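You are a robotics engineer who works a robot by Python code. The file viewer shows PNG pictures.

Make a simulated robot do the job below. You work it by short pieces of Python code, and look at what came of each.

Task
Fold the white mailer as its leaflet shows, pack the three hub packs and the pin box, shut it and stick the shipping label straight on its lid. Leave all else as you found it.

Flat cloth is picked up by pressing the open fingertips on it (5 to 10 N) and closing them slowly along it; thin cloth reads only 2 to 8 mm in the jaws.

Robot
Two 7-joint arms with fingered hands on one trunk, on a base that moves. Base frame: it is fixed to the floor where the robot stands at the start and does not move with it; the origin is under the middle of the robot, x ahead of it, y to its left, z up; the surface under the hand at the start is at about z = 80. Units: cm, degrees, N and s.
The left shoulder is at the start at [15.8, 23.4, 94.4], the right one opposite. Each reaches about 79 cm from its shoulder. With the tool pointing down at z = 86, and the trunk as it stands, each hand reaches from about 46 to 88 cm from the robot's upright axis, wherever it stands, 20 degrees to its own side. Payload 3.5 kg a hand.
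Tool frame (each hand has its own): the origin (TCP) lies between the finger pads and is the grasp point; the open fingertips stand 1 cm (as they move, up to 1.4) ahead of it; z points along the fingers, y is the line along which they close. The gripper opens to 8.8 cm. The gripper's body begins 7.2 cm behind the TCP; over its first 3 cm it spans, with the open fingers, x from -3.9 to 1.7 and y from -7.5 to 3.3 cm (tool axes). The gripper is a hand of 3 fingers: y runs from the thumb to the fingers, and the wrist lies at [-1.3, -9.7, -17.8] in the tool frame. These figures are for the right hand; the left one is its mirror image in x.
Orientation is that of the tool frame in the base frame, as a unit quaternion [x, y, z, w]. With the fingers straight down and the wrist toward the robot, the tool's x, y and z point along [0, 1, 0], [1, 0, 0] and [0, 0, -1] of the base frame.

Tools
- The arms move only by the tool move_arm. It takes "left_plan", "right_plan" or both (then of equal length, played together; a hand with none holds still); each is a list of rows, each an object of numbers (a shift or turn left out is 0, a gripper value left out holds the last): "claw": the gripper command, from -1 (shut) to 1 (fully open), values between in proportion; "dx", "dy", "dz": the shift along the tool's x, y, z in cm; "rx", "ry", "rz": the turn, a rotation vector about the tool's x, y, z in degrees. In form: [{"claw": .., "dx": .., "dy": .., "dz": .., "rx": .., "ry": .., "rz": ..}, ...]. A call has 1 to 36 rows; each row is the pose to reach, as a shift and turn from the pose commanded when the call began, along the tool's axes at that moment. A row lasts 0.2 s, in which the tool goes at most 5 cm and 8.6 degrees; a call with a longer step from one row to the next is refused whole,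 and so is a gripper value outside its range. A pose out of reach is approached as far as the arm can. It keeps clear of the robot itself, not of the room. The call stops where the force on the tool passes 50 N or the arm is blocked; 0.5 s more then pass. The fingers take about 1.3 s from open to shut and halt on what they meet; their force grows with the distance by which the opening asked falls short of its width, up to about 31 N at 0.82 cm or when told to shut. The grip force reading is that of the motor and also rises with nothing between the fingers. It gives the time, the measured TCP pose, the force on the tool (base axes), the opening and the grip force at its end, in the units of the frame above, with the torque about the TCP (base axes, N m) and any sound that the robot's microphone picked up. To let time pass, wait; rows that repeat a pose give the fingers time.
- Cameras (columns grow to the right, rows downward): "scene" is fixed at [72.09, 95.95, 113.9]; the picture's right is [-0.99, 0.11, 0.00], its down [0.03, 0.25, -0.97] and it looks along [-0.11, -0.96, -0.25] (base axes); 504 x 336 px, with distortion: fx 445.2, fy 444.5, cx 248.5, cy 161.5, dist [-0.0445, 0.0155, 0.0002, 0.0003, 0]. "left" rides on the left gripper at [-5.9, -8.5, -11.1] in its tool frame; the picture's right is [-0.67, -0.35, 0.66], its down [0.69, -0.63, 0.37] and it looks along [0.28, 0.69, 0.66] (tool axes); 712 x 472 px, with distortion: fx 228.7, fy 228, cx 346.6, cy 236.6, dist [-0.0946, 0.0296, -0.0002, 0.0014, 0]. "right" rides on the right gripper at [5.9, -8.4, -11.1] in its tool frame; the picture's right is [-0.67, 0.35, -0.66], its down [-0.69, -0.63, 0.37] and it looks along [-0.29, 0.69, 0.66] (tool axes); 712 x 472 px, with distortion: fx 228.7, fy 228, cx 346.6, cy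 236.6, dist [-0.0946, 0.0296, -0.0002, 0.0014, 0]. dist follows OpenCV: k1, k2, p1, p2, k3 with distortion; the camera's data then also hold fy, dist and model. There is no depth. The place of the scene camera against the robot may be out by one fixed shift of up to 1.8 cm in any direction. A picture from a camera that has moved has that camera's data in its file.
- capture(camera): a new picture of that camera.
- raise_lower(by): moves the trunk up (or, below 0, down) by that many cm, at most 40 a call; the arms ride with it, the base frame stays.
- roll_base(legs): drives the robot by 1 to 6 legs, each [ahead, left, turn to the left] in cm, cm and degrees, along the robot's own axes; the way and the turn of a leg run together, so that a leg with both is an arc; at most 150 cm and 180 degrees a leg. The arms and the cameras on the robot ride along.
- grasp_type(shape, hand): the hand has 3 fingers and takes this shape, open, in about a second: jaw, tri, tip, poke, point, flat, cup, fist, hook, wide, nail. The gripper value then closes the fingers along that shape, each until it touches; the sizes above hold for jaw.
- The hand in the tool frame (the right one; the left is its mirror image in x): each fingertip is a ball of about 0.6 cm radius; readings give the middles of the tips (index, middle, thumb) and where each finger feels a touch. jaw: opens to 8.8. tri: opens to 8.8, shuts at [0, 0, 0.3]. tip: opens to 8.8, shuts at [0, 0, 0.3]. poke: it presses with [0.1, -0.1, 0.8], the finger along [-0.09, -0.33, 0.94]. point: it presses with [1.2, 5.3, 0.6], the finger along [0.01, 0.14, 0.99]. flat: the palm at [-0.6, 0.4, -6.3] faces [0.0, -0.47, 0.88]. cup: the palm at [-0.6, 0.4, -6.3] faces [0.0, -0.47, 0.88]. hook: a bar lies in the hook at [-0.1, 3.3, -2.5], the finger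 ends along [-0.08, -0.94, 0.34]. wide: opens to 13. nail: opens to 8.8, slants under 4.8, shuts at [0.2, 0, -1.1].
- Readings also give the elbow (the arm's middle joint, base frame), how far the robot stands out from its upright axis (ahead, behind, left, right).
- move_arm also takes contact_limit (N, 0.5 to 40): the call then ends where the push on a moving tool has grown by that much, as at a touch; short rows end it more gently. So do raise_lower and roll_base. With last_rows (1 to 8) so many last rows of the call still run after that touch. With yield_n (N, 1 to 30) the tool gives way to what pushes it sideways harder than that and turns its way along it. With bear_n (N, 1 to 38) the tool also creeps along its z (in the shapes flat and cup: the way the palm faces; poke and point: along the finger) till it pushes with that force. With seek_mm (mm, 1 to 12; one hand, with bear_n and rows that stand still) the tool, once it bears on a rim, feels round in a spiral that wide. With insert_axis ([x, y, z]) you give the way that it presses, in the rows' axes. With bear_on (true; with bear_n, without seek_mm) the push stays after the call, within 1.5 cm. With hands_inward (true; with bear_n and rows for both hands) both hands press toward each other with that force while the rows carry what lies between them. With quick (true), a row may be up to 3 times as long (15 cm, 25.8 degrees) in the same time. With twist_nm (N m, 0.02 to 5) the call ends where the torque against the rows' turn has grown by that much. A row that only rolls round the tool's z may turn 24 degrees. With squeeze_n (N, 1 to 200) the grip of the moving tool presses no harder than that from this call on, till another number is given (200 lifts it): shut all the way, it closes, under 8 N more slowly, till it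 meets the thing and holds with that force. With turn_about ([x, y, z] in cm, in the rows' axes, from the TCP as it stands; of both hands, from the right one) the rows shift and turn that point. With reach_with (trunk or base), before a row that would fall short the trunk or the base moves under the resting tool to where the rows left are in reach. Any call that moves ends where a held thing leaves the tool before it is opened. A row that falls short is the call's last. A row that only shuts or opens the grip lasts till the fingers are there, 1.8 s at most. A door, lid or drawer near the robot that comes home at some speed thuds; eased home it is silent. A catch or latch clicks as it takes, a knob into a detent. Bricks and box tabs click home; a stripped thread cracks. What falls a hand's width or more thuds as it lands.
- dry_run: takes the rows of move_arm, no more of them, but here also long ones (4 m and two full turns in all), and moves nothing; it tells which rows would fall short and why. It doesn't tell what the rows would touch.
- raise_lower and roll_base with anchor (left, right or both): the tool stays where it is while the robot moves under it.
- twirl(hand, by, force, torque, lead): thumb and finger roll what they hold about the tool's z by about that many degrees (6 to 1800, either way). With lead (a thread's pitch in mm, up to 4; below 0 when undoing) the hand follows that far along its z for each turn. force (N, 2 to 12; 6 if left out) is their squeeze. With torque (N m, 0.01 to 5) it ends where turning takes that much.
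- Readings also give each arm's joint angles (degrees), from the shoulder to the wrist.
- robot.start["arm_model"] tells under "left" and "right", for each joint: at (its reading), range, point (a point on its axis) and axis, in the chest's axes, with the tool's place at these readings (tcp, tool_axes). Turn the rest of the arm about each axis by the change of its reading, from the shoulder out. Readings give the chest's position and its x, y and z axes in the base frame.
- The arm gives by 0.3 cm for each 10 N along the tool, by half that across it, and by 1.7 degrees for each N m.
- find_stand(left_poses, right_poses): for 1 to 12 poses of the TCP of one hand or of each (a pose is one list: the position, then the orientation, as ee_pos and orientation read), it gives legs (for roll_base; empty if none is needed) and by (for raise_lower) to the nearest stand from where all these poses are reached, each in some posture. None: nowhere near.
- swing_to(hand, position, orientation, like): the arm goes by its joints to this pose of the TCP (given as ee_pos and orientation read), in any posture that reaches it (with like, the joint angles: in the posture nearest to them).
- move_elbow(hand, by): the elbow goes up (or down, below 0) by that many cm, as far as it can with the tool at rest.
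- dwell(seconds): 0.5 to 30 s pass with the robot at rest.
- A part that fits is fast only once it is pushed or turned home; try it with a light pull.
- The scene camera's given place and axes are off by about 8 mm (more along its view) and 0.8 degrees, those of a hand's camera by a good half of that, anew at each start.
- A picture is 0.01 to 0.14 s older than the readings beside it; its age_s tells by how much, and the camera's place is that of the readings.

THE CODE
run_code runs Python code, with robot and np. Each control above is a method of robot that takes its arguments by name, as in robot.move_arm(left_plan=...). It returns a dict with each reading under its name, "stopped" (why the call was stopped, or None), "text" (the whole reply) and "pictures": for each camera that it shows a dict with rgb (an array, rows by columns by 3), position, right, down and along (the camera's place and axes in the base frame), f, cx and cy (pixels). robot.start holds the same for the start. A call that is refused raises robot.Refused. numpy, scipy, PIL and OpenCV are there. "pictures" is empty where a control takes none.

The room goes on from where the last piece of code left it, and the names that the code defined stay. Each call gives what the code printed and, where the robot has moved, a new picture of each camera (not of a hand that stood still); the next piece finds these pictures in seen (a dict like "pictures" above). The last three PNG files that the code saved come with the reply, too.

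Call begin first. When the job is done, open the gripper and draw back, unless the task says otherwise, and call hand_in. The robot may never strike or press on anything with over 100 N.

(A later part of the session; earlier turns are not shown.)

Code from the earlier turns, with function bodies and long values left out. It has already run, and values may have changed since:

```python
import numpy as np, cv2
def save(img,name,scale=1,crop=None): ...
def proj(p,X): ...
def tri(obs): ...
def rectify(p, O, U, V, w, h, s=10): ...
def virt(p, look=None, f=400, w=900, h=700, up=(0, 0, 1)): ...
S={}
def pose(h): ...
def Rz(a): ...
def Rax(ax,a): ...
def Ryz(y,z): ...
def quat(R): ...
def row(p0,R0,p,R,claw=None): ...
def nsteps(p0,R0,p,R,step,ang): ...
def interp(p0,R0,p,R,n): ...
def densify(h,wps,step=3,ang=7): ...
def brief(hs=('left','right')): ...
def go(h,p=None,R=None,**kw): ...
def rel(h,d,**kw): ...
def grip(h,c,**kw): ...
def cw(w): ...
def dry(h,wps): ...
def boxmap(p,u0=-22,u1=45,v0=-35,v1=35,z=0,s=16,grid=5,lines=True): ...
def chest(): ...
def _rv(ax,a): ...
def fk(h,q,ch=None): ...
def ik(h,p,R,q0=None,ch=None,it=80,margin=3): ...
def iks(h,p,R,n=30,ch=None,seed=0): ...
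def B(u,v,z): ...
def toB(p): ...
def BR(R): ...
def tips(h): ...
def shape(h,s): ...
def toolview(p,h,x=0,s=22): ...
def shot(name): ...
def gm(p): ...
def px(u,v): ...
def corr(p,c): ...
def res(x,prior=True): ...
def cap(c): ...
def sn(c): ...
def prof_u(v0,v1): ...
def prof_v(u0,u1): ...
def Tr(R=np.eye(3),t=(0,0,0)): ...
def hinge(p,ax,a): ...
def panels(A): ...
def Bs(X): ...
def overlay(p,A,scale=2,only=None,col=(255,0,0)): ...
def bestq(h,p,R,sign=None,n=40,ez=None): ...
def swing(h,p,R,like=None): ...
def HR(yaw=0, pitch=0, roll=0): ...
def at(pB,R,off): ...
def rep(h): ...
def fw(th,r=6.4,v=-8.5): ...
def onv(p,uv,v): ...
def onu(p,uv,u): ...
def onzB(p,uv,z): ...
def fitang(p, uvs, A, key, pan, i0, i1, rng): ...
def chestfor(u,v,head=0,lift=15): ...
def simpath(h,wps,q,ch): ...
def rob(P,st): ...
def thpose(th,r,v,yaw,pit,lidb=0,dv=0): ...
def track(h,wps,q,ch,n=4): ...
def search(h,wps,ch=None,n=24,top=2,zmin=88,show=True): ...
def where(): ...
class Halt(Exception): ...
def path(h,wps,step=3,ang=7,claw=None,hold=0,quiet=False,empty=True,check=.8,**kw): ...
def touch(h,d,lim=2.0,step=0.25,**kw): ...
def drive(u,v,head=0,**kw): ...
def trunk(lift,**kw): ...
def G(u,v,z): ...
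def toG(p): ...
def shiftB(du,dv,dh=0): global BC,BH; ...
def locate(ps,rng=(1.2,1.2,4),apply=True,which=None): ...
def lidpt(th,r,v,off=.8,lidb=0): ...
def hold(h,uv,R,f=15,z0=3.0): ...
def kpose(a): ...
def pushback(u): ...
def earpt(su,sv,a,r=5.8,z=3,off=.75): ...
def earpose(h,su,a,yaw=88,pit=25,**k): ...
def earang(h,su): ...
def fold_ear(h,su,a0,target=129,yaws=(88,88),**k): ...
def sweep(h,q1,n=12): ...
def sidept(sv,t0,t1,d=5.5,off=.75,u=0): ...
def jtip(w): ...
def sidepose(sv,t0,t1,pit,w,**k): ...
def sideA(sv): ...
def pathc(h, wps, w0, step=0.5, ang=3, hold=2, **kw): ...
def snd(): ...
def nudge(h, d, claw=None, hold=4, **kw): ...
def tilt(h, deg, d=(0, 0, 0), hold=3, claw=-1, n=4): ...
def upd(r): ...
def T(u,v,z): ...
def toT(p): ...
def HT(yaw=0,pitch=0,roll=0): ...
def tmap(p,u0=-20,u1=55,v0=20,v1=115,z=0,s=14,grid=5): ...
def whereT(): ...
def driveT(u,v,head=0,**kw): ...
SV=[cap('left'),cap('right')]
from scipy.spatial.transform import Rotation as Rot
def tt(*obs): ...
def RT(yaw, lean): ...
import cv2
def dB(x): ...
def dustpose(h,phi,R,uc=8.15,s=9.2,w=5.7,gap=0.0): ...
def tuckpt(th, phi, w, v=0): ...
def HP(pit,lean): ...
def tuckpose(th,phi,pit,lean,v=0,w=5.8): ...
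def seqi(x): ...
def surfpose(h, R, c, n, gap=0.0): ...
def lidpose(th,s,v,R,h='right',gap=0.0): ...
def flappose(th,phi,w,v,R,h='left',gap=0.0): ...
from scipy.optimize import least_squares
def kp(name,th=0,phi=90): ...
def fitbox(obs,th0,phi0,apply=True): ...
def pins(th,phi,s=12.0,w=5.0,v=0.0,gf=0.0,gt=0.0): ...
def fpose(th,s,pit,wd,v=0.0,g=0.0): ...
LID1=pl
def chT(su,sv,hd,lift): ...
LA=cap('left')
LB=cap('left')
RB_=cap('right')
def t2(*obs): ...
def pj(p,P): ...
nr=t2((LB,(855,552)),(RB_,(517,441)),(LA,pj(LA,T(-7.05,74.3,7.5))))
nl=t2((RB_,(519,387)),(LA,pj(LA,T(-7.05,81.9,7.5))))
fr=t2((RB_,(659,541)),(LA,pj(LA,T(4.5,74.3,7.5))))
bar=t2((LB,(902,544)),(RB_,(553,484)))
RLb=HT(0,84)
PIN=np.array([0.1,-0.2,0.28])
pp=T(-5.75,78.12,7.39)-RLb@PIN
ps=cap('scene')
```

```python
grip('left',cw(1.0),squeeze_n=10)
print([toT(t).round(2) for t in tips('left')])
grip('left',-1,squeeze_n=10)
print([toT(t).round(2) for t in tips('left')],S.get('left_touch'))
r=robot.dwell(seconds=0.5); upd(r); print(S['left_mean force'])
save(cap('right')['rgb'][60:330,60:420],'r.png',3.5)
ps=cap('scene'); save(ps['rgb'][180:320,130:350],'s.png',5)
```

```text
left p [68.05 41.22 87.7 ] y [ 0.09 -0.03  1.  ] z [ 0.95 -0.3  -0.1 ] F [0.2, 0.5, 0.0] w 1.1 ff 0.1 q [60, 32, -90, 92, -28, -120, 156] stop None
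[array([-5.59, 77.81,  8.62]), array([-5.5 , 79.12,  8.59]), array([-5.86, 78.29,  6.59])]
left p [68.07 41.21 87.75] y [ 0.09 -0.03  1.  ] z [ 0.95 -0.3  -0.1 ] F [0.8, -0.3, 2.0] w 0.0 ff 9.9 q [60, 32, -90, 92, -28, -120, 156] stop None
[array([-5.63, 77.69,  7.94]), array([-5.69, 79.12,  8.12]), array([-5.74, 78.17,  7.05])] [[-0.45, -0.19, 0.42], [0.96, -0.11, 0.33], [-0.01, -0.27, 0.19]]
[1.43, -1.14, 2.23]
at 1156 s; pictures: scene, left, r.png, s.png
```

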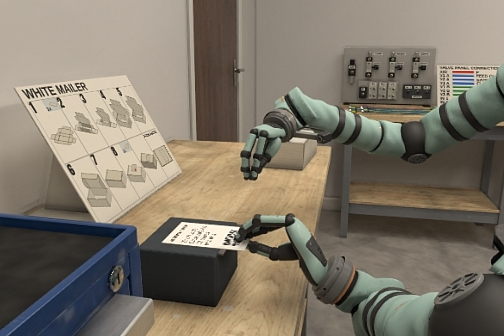

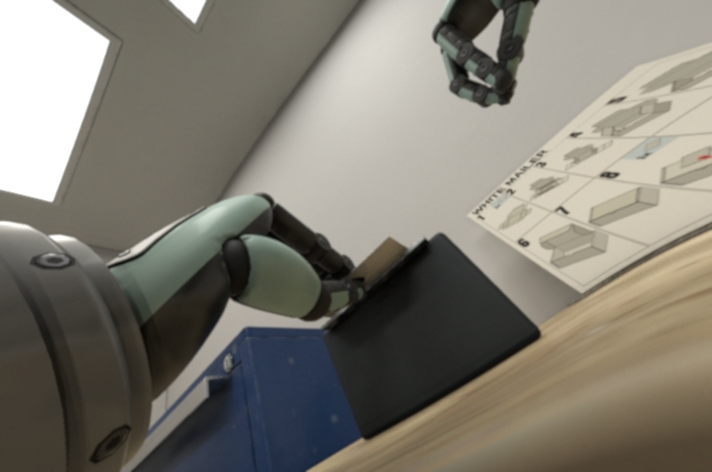

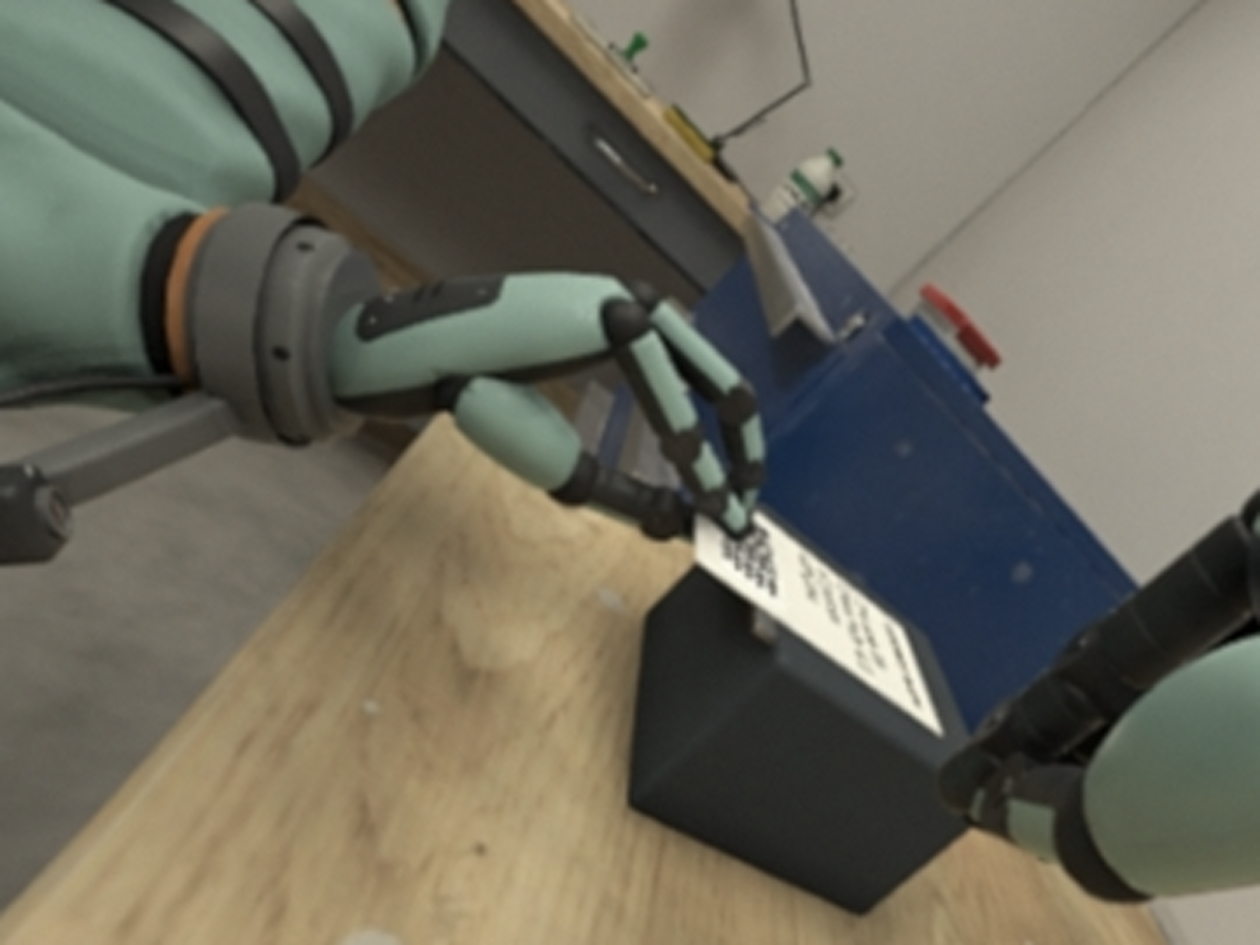

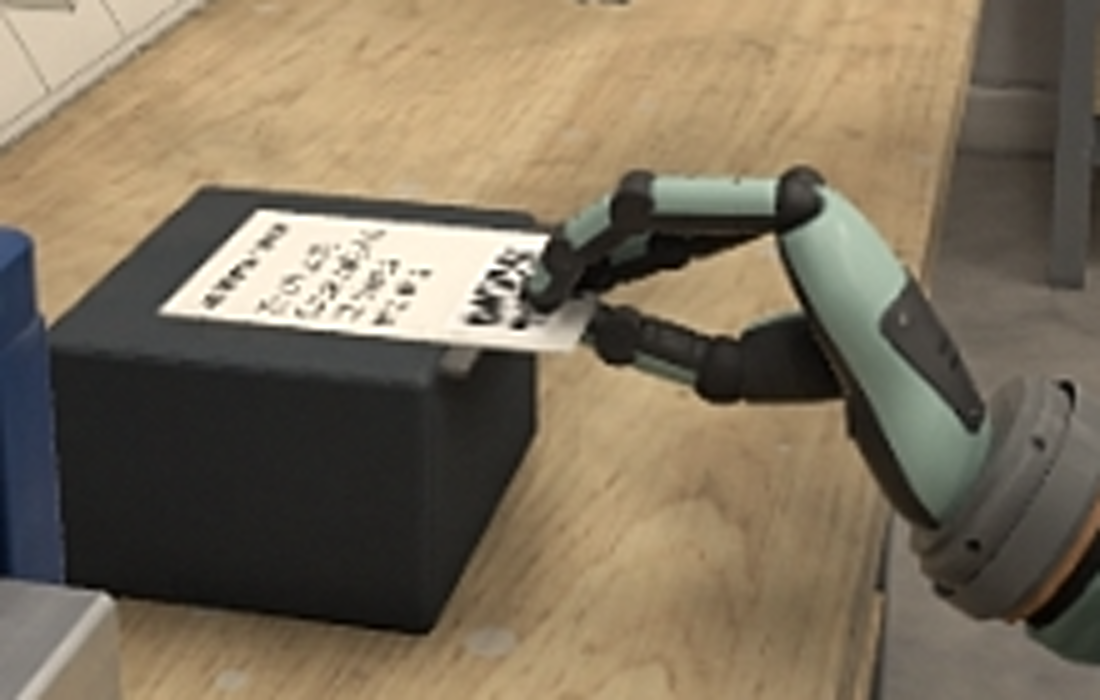

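```python
p,R=pose('left')
eU=T(1,0,0)-T(0,0,0); eV=T(0,1,0)-T(0,0,0); eZ=np.array([0,0,1.0])
for du,dz in [(-0.1,0.15),(-0.4,0.3),(-1.0,0.5)]:
    path('left',[(p+eU*du+eZ*dz,R)],step=0.15,hold=3,empty=False,quiet=True)
    F=np.array(S['left_mean force']); print(du,dz,(F@eU).round(1),(F@eV).round(1),F[2].round(1),S['left_finger_force'],S.get('left_touch'))
save(cap('right')['rgb'][60:330,60:420],'r.png',3.5)
ps=cap('scene'); save(ps['rgb'][180:320,130:350],'s.png',5)
```

```text
-0.1 0.15 2.2 -0.8 0.2 9.9 [[-0.5, -0.26, 0.46], [0.86, -0.22, 0.24], [-0.01, -0.14, 0.19]]
-0.4 0.3 0.1 -0.1 0.1 9.9 [[-0.38, -0.23, 0.34], [0.91, -0.13, 0.36], [0.0, -0.16, 0.12]]
-1.0 0.5 0.2 -0.1 0.3 9.8 [[-0.38, -0.16, 0.37], [1.02, -0.04, 0.32], [-0.06, -0.19, 0.22]]
at 1160 s; pictures: scene, left, r.png, s.png
```

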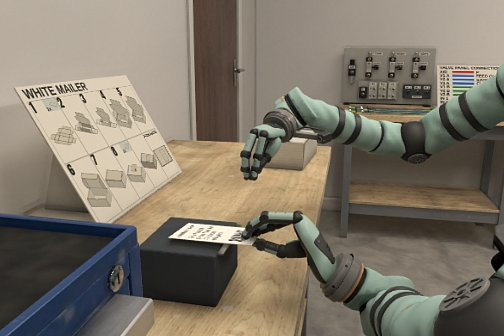

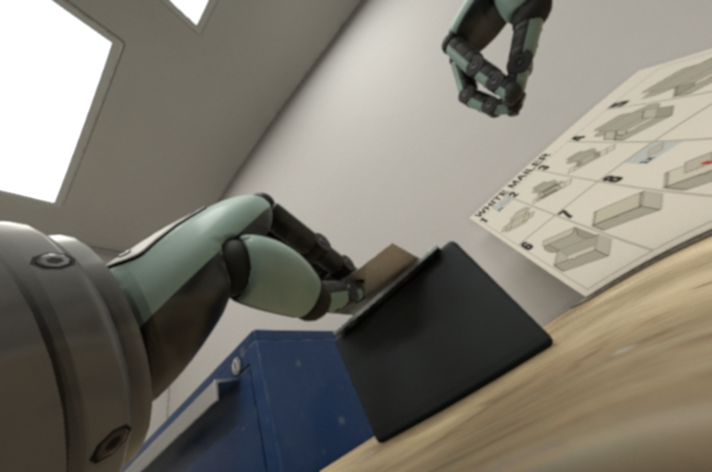

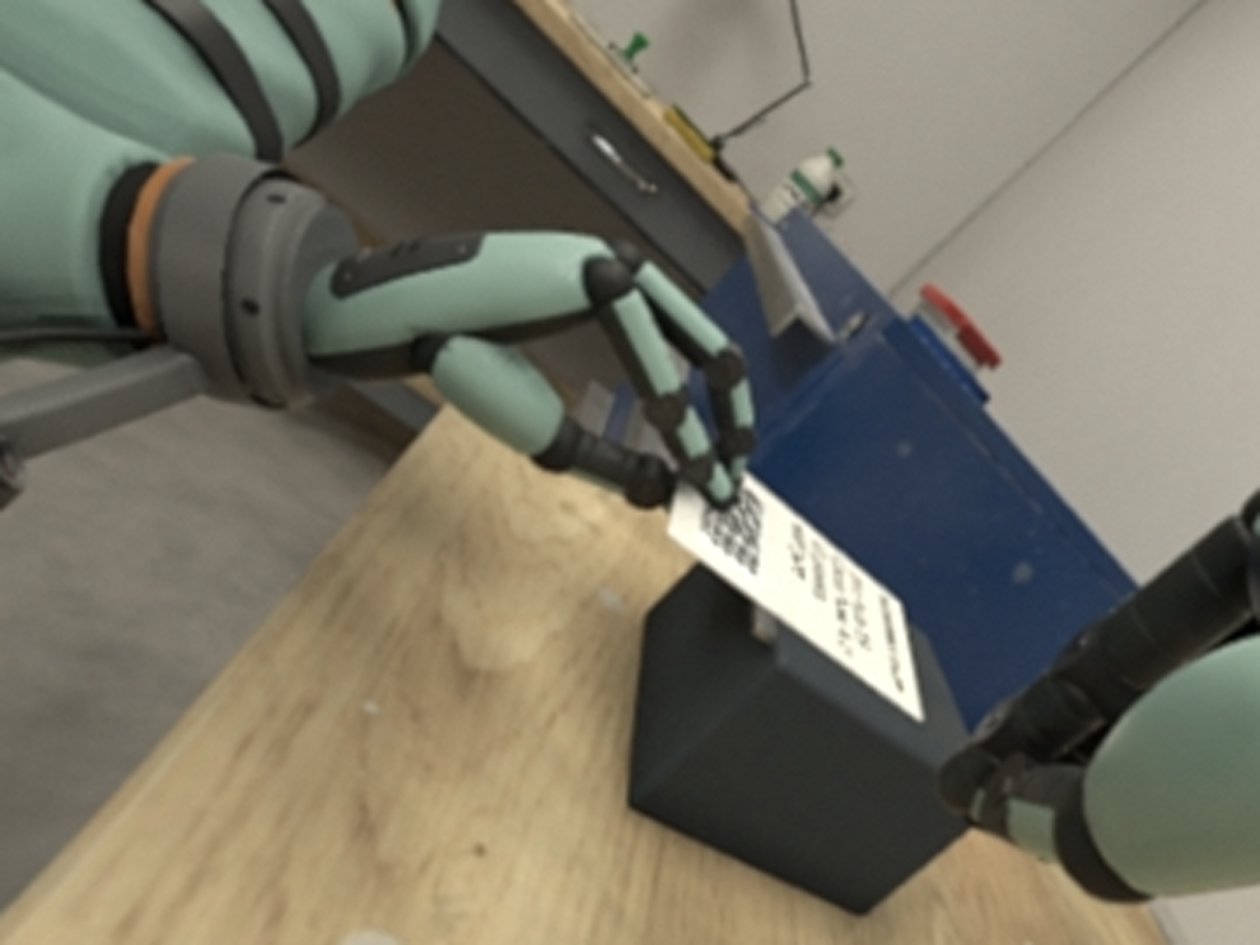

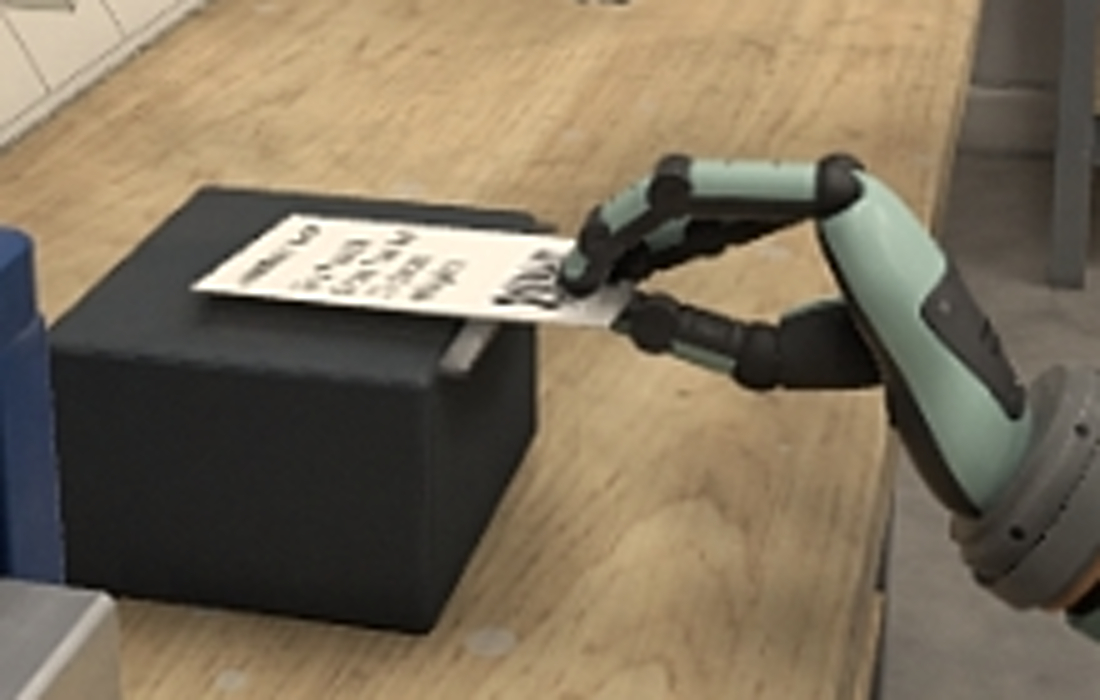

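```python
path('left',[(p+eU*-1.5+eZ*3,R)],step=0.4,empty=False)
path('left',[(p+eU*-3+eZ*8,R)],step=0.8,hold=3,empty=False)
path('right',[(T(-1,69,24),HT(70,15))])
LC=cap('left'); RC=cap('right')
save(LC['rgb'],'l.png',2); save(RC['rgb'],'r.png',2)
ps=cap('scene'); save(ps['rgb'][120:280,130:350],'s.png',5)
```

```text
left p [66.59 41.72 90.76] y [ 0.11 -0.03  0.99] z [ 0.95 -0.31 -0.11] F [0.1, 0.3, -0.8] w 0.0 ff 10.1 q [60, 35, -88, 102, -28, -120, 150] stop None
left p [65.31 42.38 95.73] y [ 0.09 -0.03  1.  ] z [ 0.95 -0.31 -0.1 ] F [0.3, 0.3, 1.4] w 0.0 ff 9.8 q [63, 39, -86, 112, -25, -122, 144] stop None
right p [ 70.04  30.76 103.93] y [0.59 0.76 0.26] z [ 0.16  0.2  -0.97] F [0.1, -0.7, -0.5] w 0.0 ff 11.8 q [82, 39, -37, 78, 114, -80, 0] stop None
at 1166 s; pictures: scene, right, left, l.png, r.png, s.png
```

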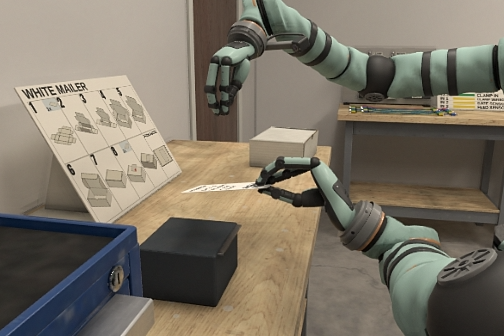

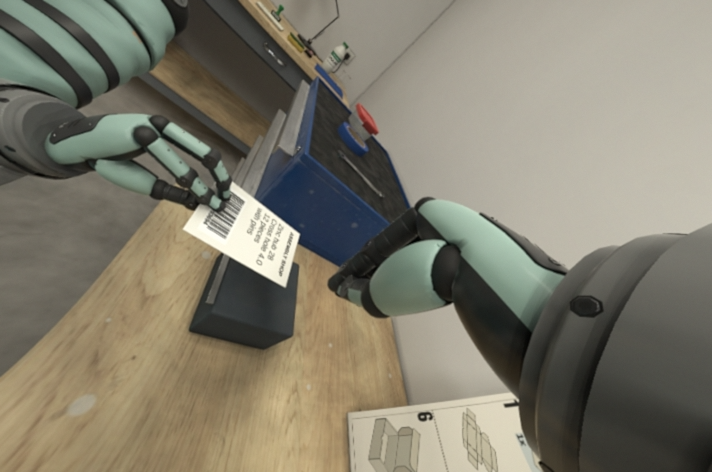

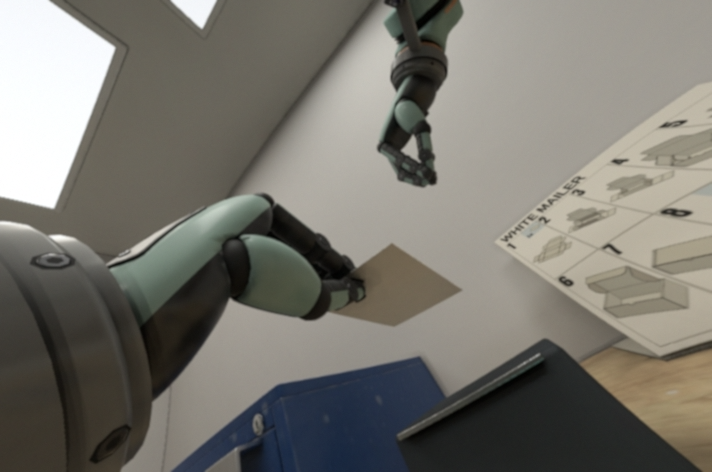

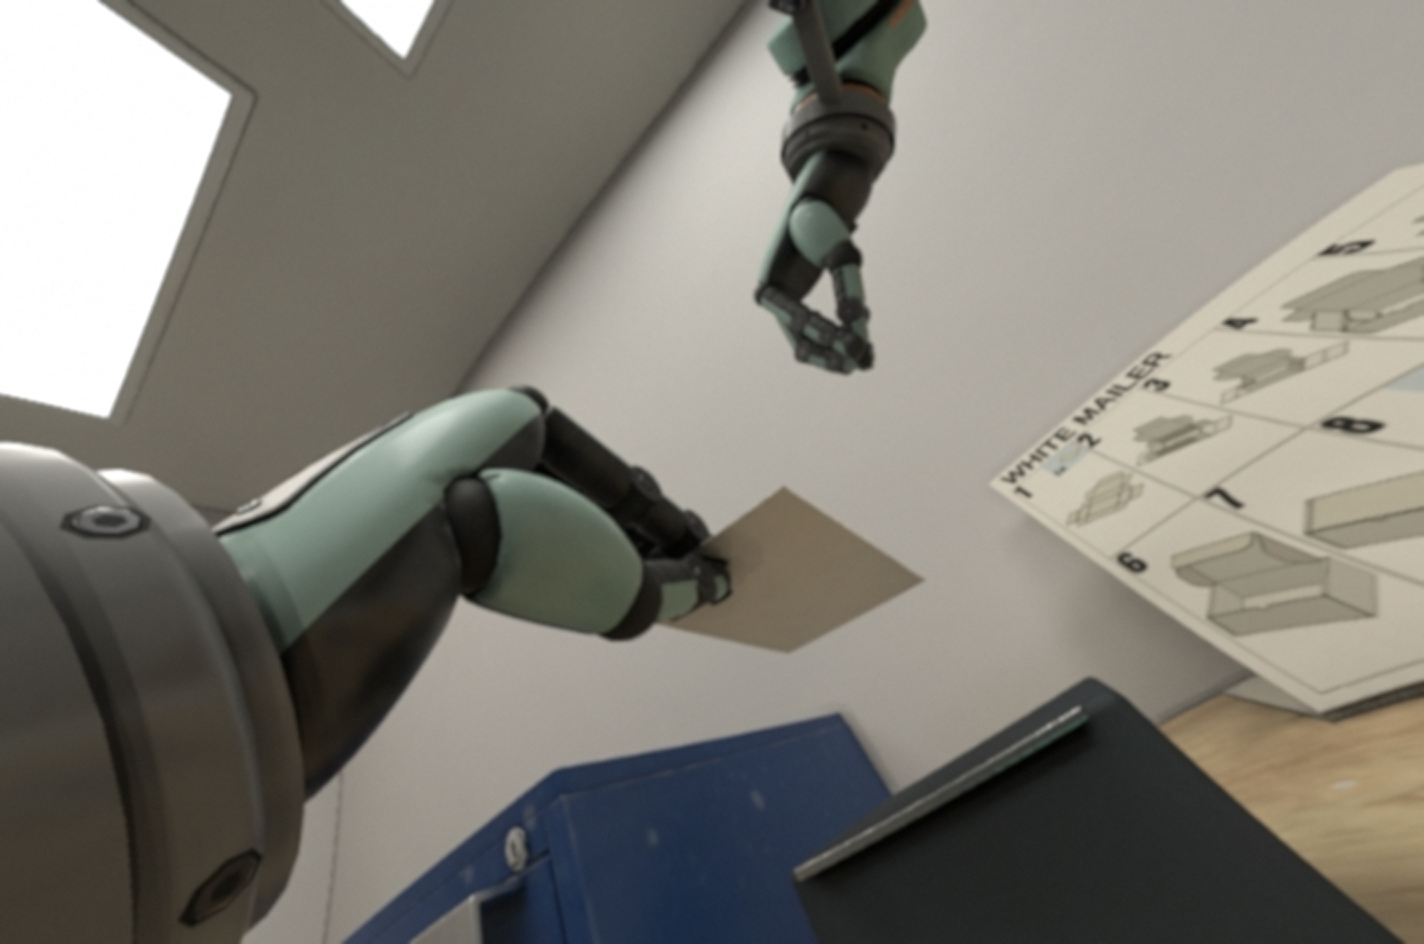

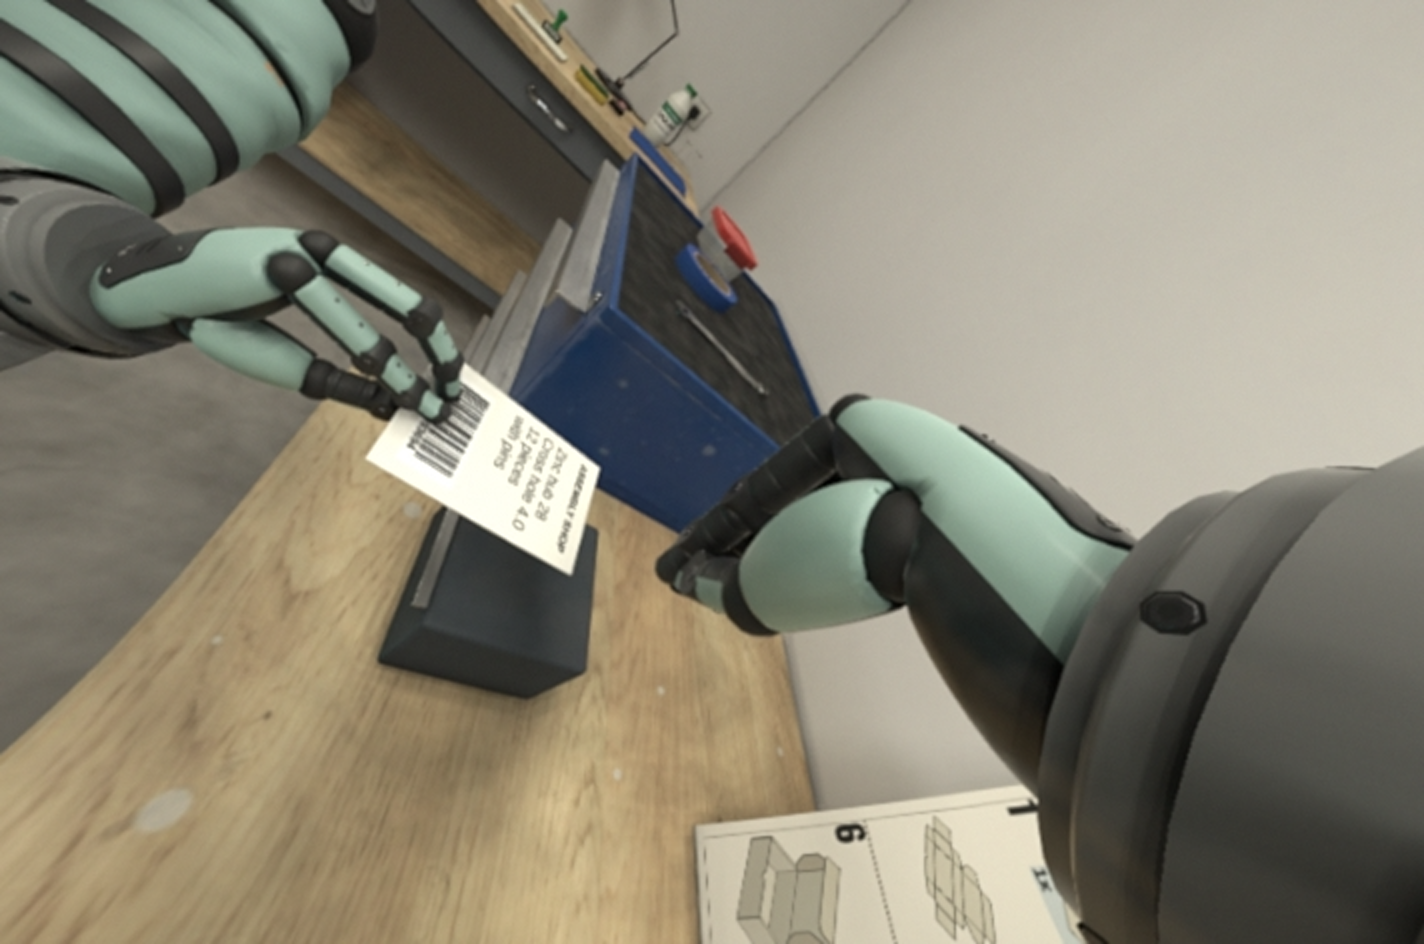

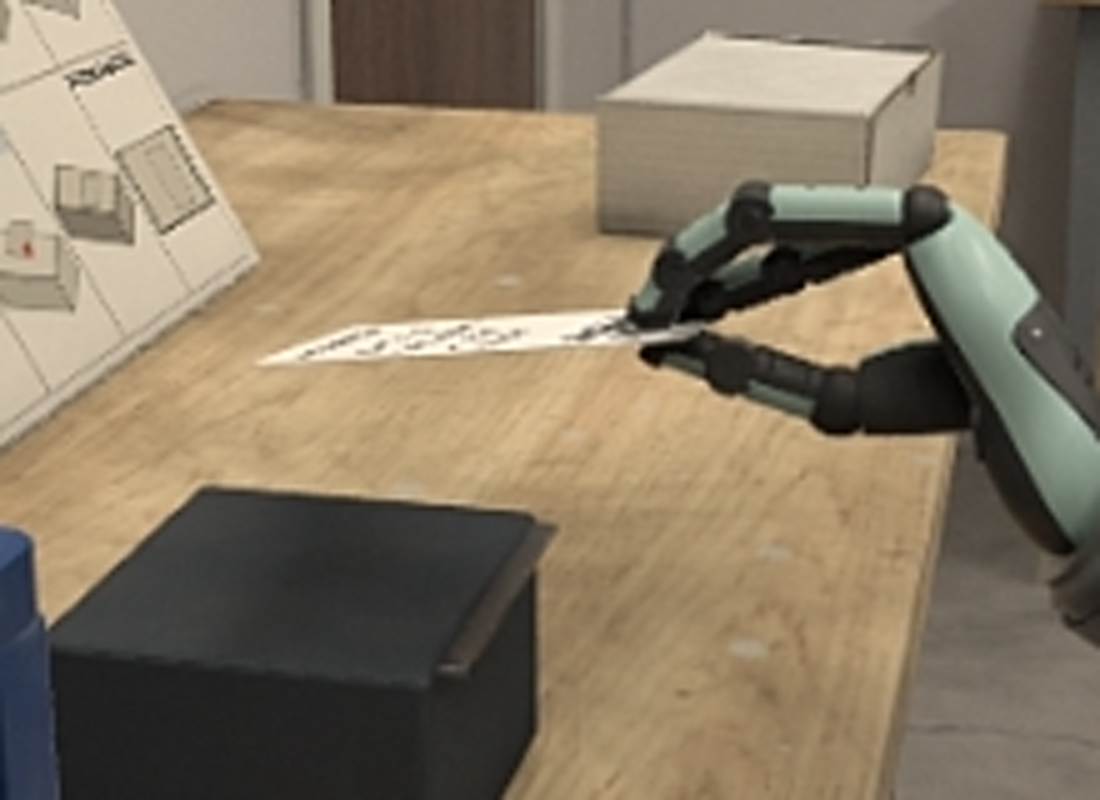

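```python
LW,LL=7.62,11.43
LCOR={'NR':np.array([-LL/2,-LW/2,0]),'FR':np.array([LL/2,-LW/2,0]),'FL':np.array([LL/2,LW/2,0]),'NL':np.array([-LL/2,LW/2,0])}
def BM(): return np.column_stack([dB((1,0,0)),dB((0,1,0)),[0,0,1]])
def fitlabel(obs):
    p,R=pose('left'); M=BM()
    def res(x):
        Rl=M@Rot.from_euler('ZYX',x[3:],degrees=True).as_matrix(); r=[]
        for pic,n,uv in obs:
            r+=list(np.array(proj(pic,x[:3]+Rl@LCOR[n])).ravel()-(np.array(uv)/2-0.25))
        return r
    o=least_squares(res,list(p+R[:,2]*4.5)+[0,5,0])
    Rl=M@Rot.from_euler('ZYX',o.x[3:],degrees=True).as_matrix()
    print('label B',toB(o.x[:3]).round(2),'yaw,pitch,roll',o.x[3:].round(1),'res',np.abs(o.fun).max().round(2))
    return R.T@(o.x[:3]-p),R.T@Rl
lp,lR=fitlabel([(LC,'NR',(785,486)),(LC,'FR',(925,579)),(LC,'FL',(789,654)),(RC,'NR',(366,458)),(RC,'FR',(571,575)),(RC,'FL',(601,467))])
print(lp.round(2),lR.round(3))
path('right',[(T(-6,56,24),HT(70,20))])
drive(-60,0,0)
print(where(),toB(pose('left')[0]),toB(pose('right')[0]),S['left_finger_force'])
LD=cap('left'); save(LD['rgb'],'l.png',2); RD=cap('right'); save(RD['rgb'],'r.png',2)
```

```text
label B [-10.45  77.23  14.85] yaw,pitch,roll [4.5 7.  9.3] res 1.46
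[-0.24 -0.43  4.95] [[-0.01   0.987 -0.163]
 [-0.025  0.163  0.986]
 [ 1.     0.014  0.023]]
right p [ 61.27  20.13 104.11] y [0.58 0.74 0.35] z [ 0.21  0.27 -0.94] F [0.0, 0.3, 0.0] w 0.0 ff 12.0 q [64, 58, -24, 95, 126, -79, -6] stop None
base [-59.99   1.45  -0.12] None
[-59.99   1.45  -0.12] [-7.18520798  8.42259278 15.67      ] [ -4.24480604 -13.72814843  23.98      ] 9.9
at 1172 s; pictures: scene, right, left, l.png, r.png
```

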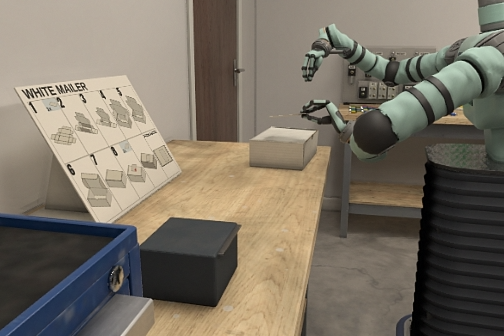

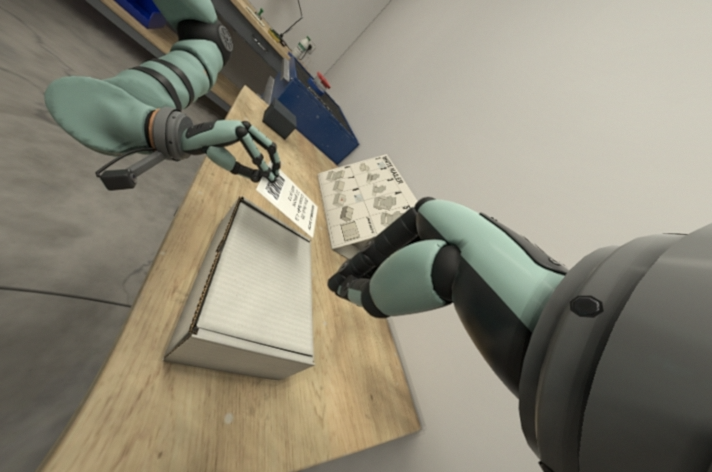

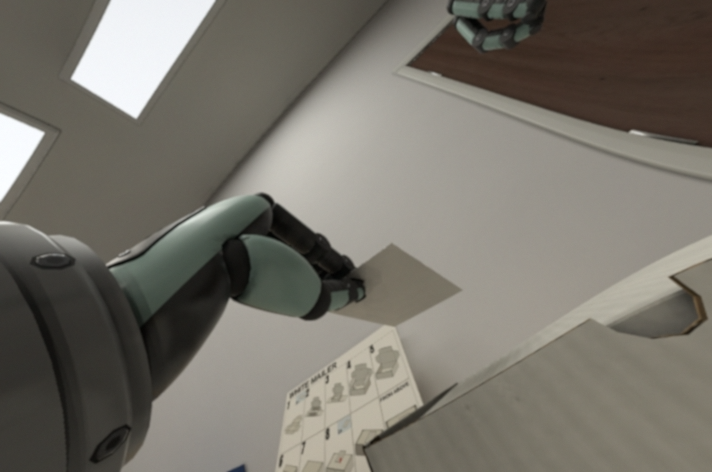

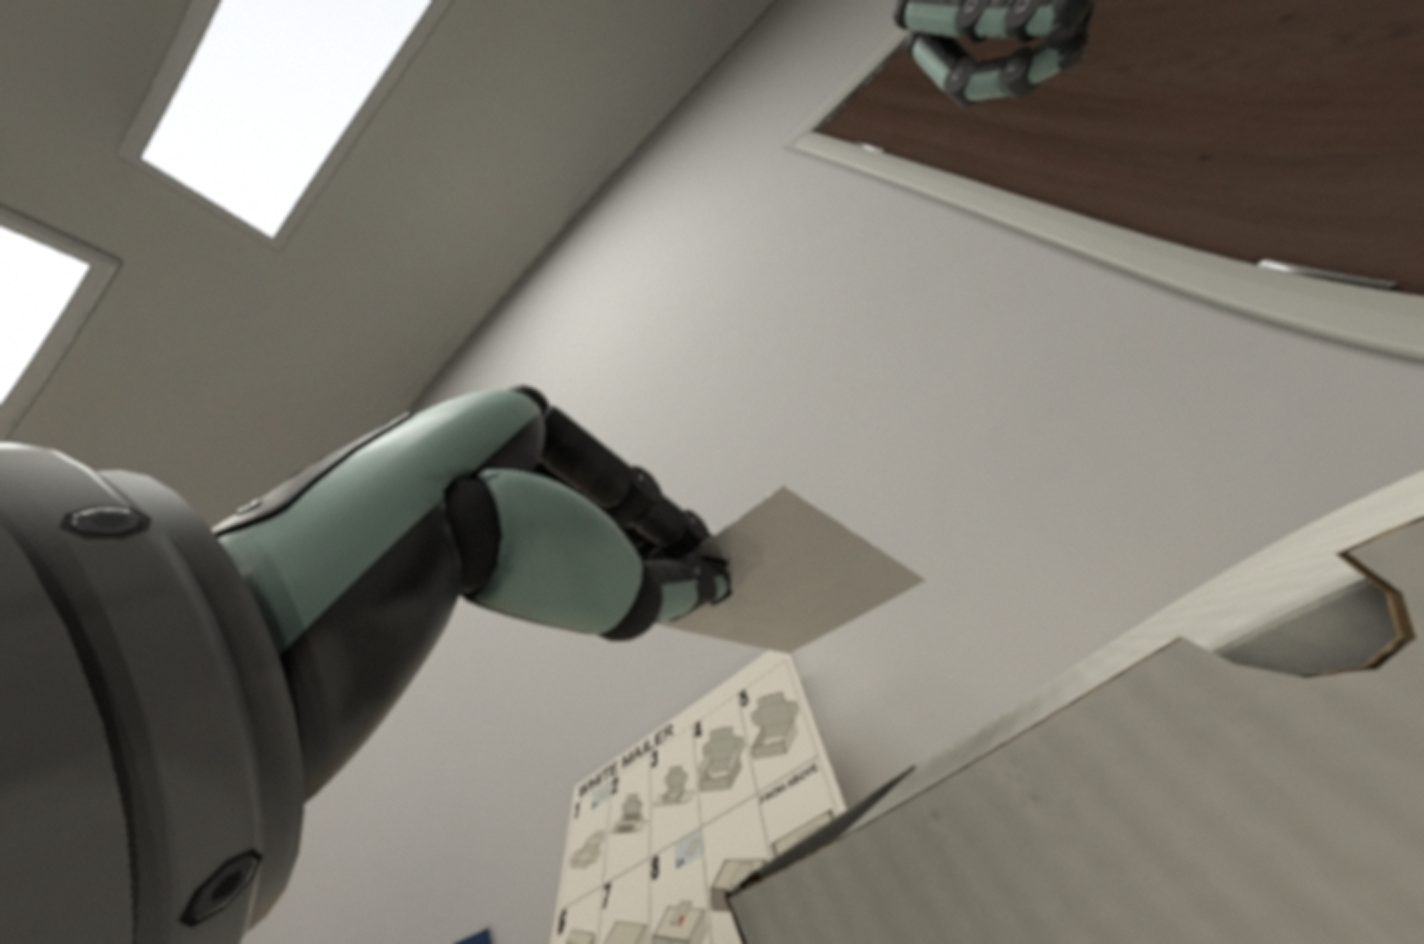

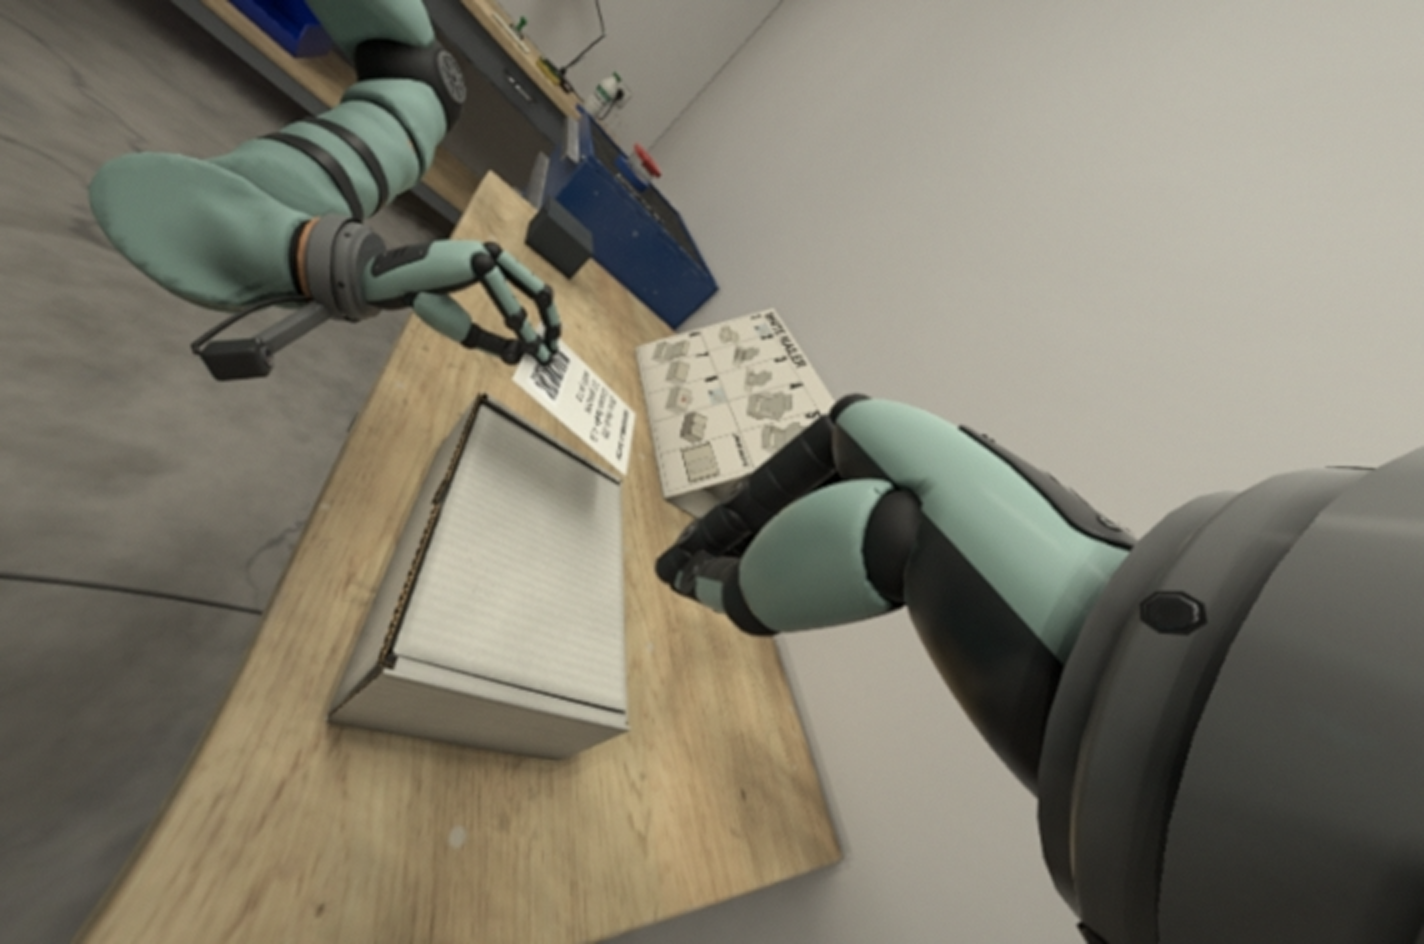

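```python
def leafrect(pic,corners2x=None):
    # leaflet plane: bottom edge u=24.7, leaning back
    return None
c1=tri([(SV[0],np.array((1027,116))/2-0.25),(SV[1],np.array((733,517))/2-0.25)])[0]
c0=tri([(SV[0],np.array((779,434))/2-0.25),(SV[1],np.array((572,246))/2-0.25),(SV[2],np.array((944,315))/2-0.25)])[0]
c3=tri([(SV[0],np.array((551,262))/2-0.25),(SV[1],np.array((768,106))/2-0.25),(SV[2],np.array((719,91))/2-0.25)])[0]
print(toT(c0),toT(c1),toT(c3))
ex=(c1-c0)/np.linalg.norm(c1-c0); ey=c3-c0; ey-=ex*(ey@ex); ey/=np.linalg.norm(ey)
def leaf(pic,x0=16,x1=42.5,y0=0,y1=14,s=45):
    X,Y=np.meshgrid(np.arange(x0,x1,1/s),np.arange(y1,y0,-1/s))
    P=c0+X[...,None]*ex+Y[...,None]*ey
    uv=np.array(proj(pic,P.reshape(-1,3))).reshape(P.shape[0],P.shape[1],2).astype(np.float32)
    return cv2.remap(pic['rgb'],uv[...,0],uv[...,1],cv2.INTER_LANCZOS4)
save(np.vstack([leaf(SV[0]),leaf(LID1)]),'a.png'); save(np.vstack([leaf(RD),leaf(LA)]),'b.png')
```

```text
[24.3198313  64.56355234  0.44049281] [24.49493653 22.55841746  0.18766075] [39.24949181 64.4746486  26.34295648]
at 1172 s; pictures: a.png, b.png
```

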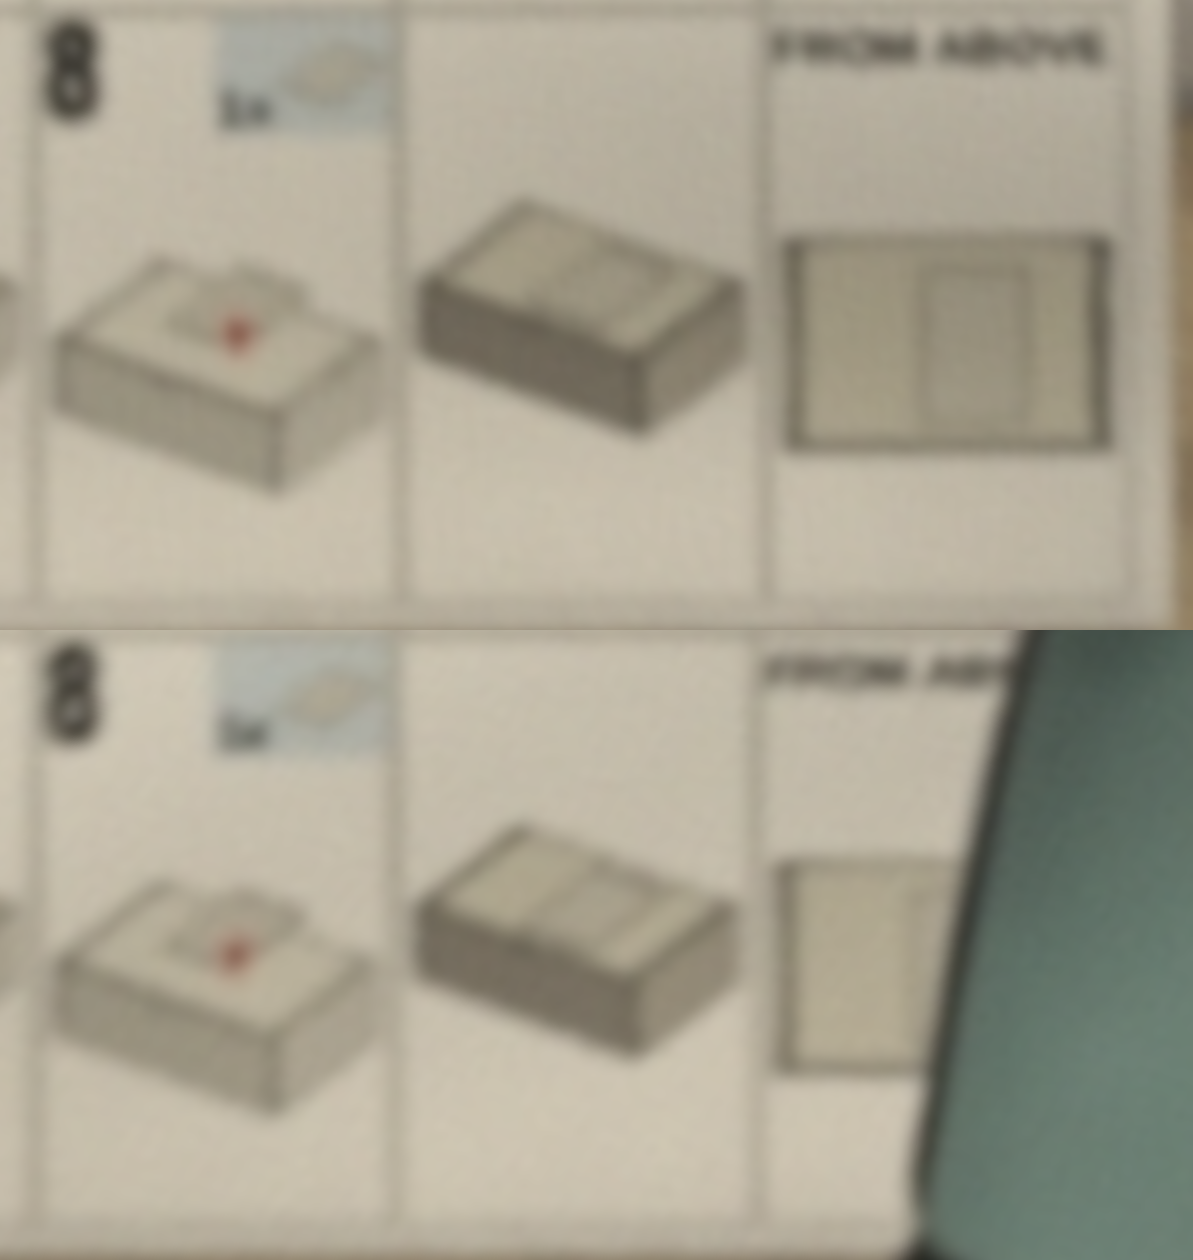

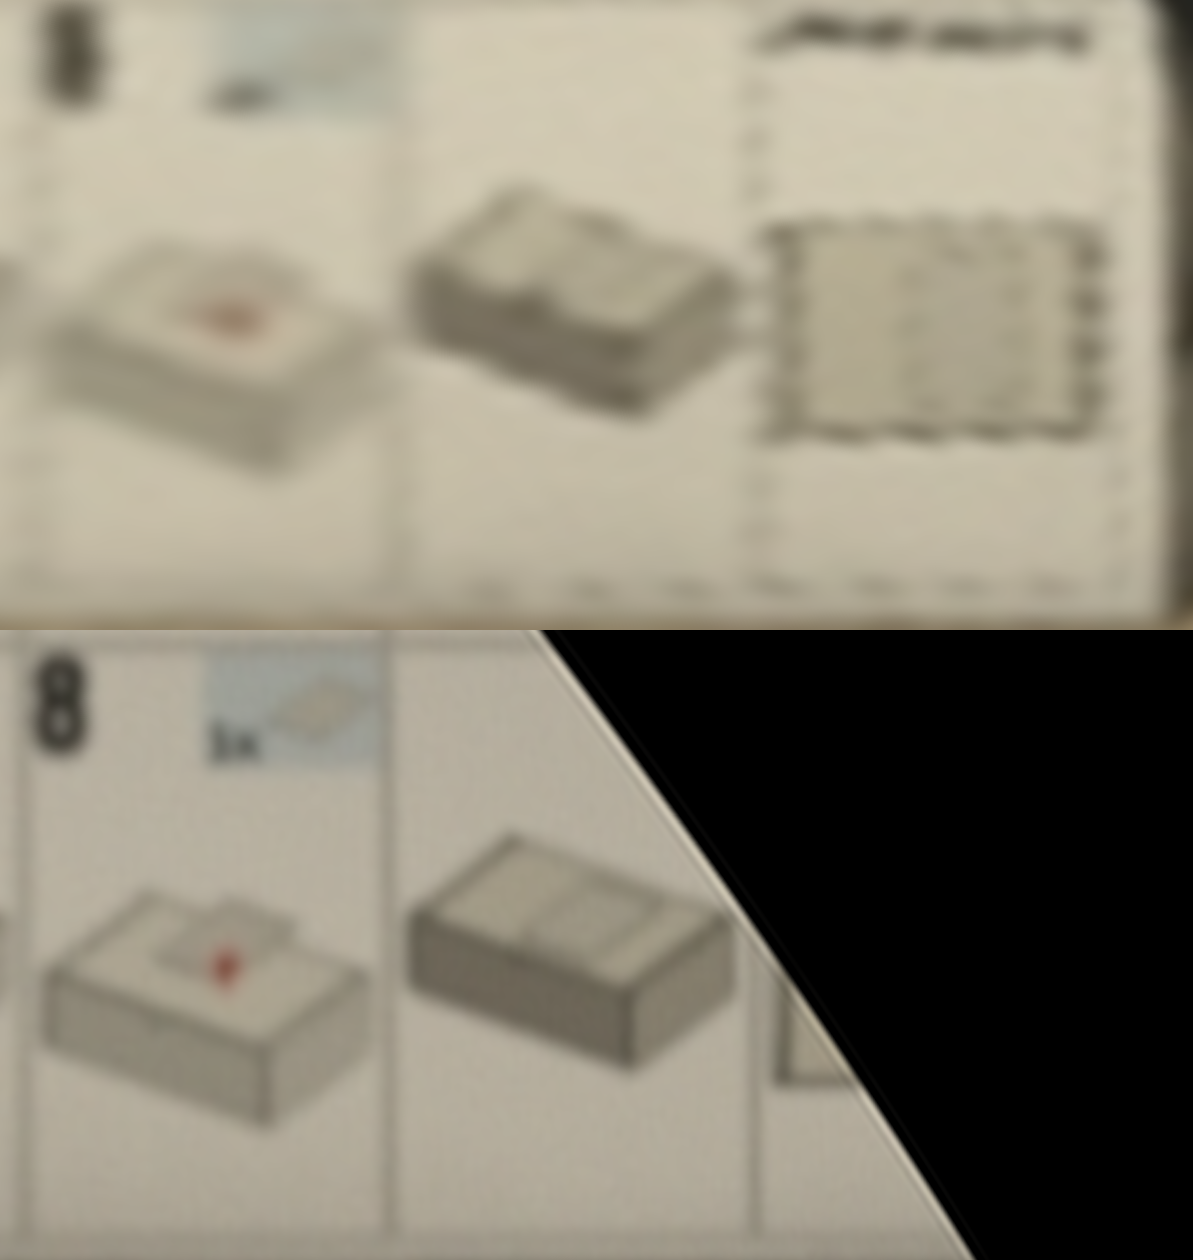

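```python
def labpose(uf,v,zf,al,yaw=0,roll=0):
    Rl=BM()@Rot.from_euler('ZYX',[yaw,al,roll],degrees=True).as_matrix()
    c=B(uf,v,zf)-Rl[:,0]*LL/2
    R=Rl@lR.T
    return c-R@lp,R
p1,R1=labpose(5.7,-2.0,10.6,12.5); p2,_=labpose(5.7,-2.0,7.9,12.5)
print(toB(p1),toB(p2),toB(p2+R1@np.array([-5.9,-8.5,-11.1])),toB(p2+R1@np.array([1.3,-9.7,-17.8])))
wl=[(p1+np.array([0,0,3]),R1),(p1,R1)]
print(dry('left',wl+[(p2,R1),(p2+dB((-6,0,0)),R1)]))
path('right',[(B(3,-13,24),HR(75,12))])
path('left',wl,step=1.2,ang=3,hold=3,empty=False)
path('right',[(B(8,-4,22),HR(75,5))])
LE=cap('left'); RE=cap('right')
save(LE['rgb'],'l.png',2); save(RE['rgb'],'r.png',2)
save(boxmap(RE,-10,10,-14,14,z=7.85,s=36,grid=1),'m.png')
```

```text
[-4.66786605 -1.76020072 13.17818981] [-4.66786605 -1.76020072 10.47818981] [-16.90108954  -9.11796124   5.33216192] [-24.0238444   -2.30233107   4.34042175]
every row is in reach
left fingertips at the last pose, as now bent (base frame): [[38.8, -32.6, 90.7], [39.4, -31.3, 90.9], [38.7, -32.2, 89.9]]
right p [ 46.68 -47.52 104.03] y [0.61 0.77 0.21] z [ 0.13  0.16 -0.98] F [0.5, -0.5, -0.7] w 0.0 ff 11.9 q [81, 47, -33, 66, 130, -95, -15] stop None
left p [ 44.24 -34.41  93.18] y [0.24 0.08 0.97] z [ 0.91 -0.38 -0.19] F [-0.5, -0.1, 0.6] w 0.0 ff 9.8 q [63, 16, -79, 91, -21, -120, 146] stop None
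right p [ 54.98 -41.53 102.11] y [0.61 0.78 0.09] z [ 0.05  0.07 -1.  ] F [-0.5, -0.5, 0.3] w 0.0 ff 11.7 q [97, 26, -39, 31, 122, -96, -24] stop None
at 1179 s; pictures: scene, right, left, l.png, r.png, m.png
```

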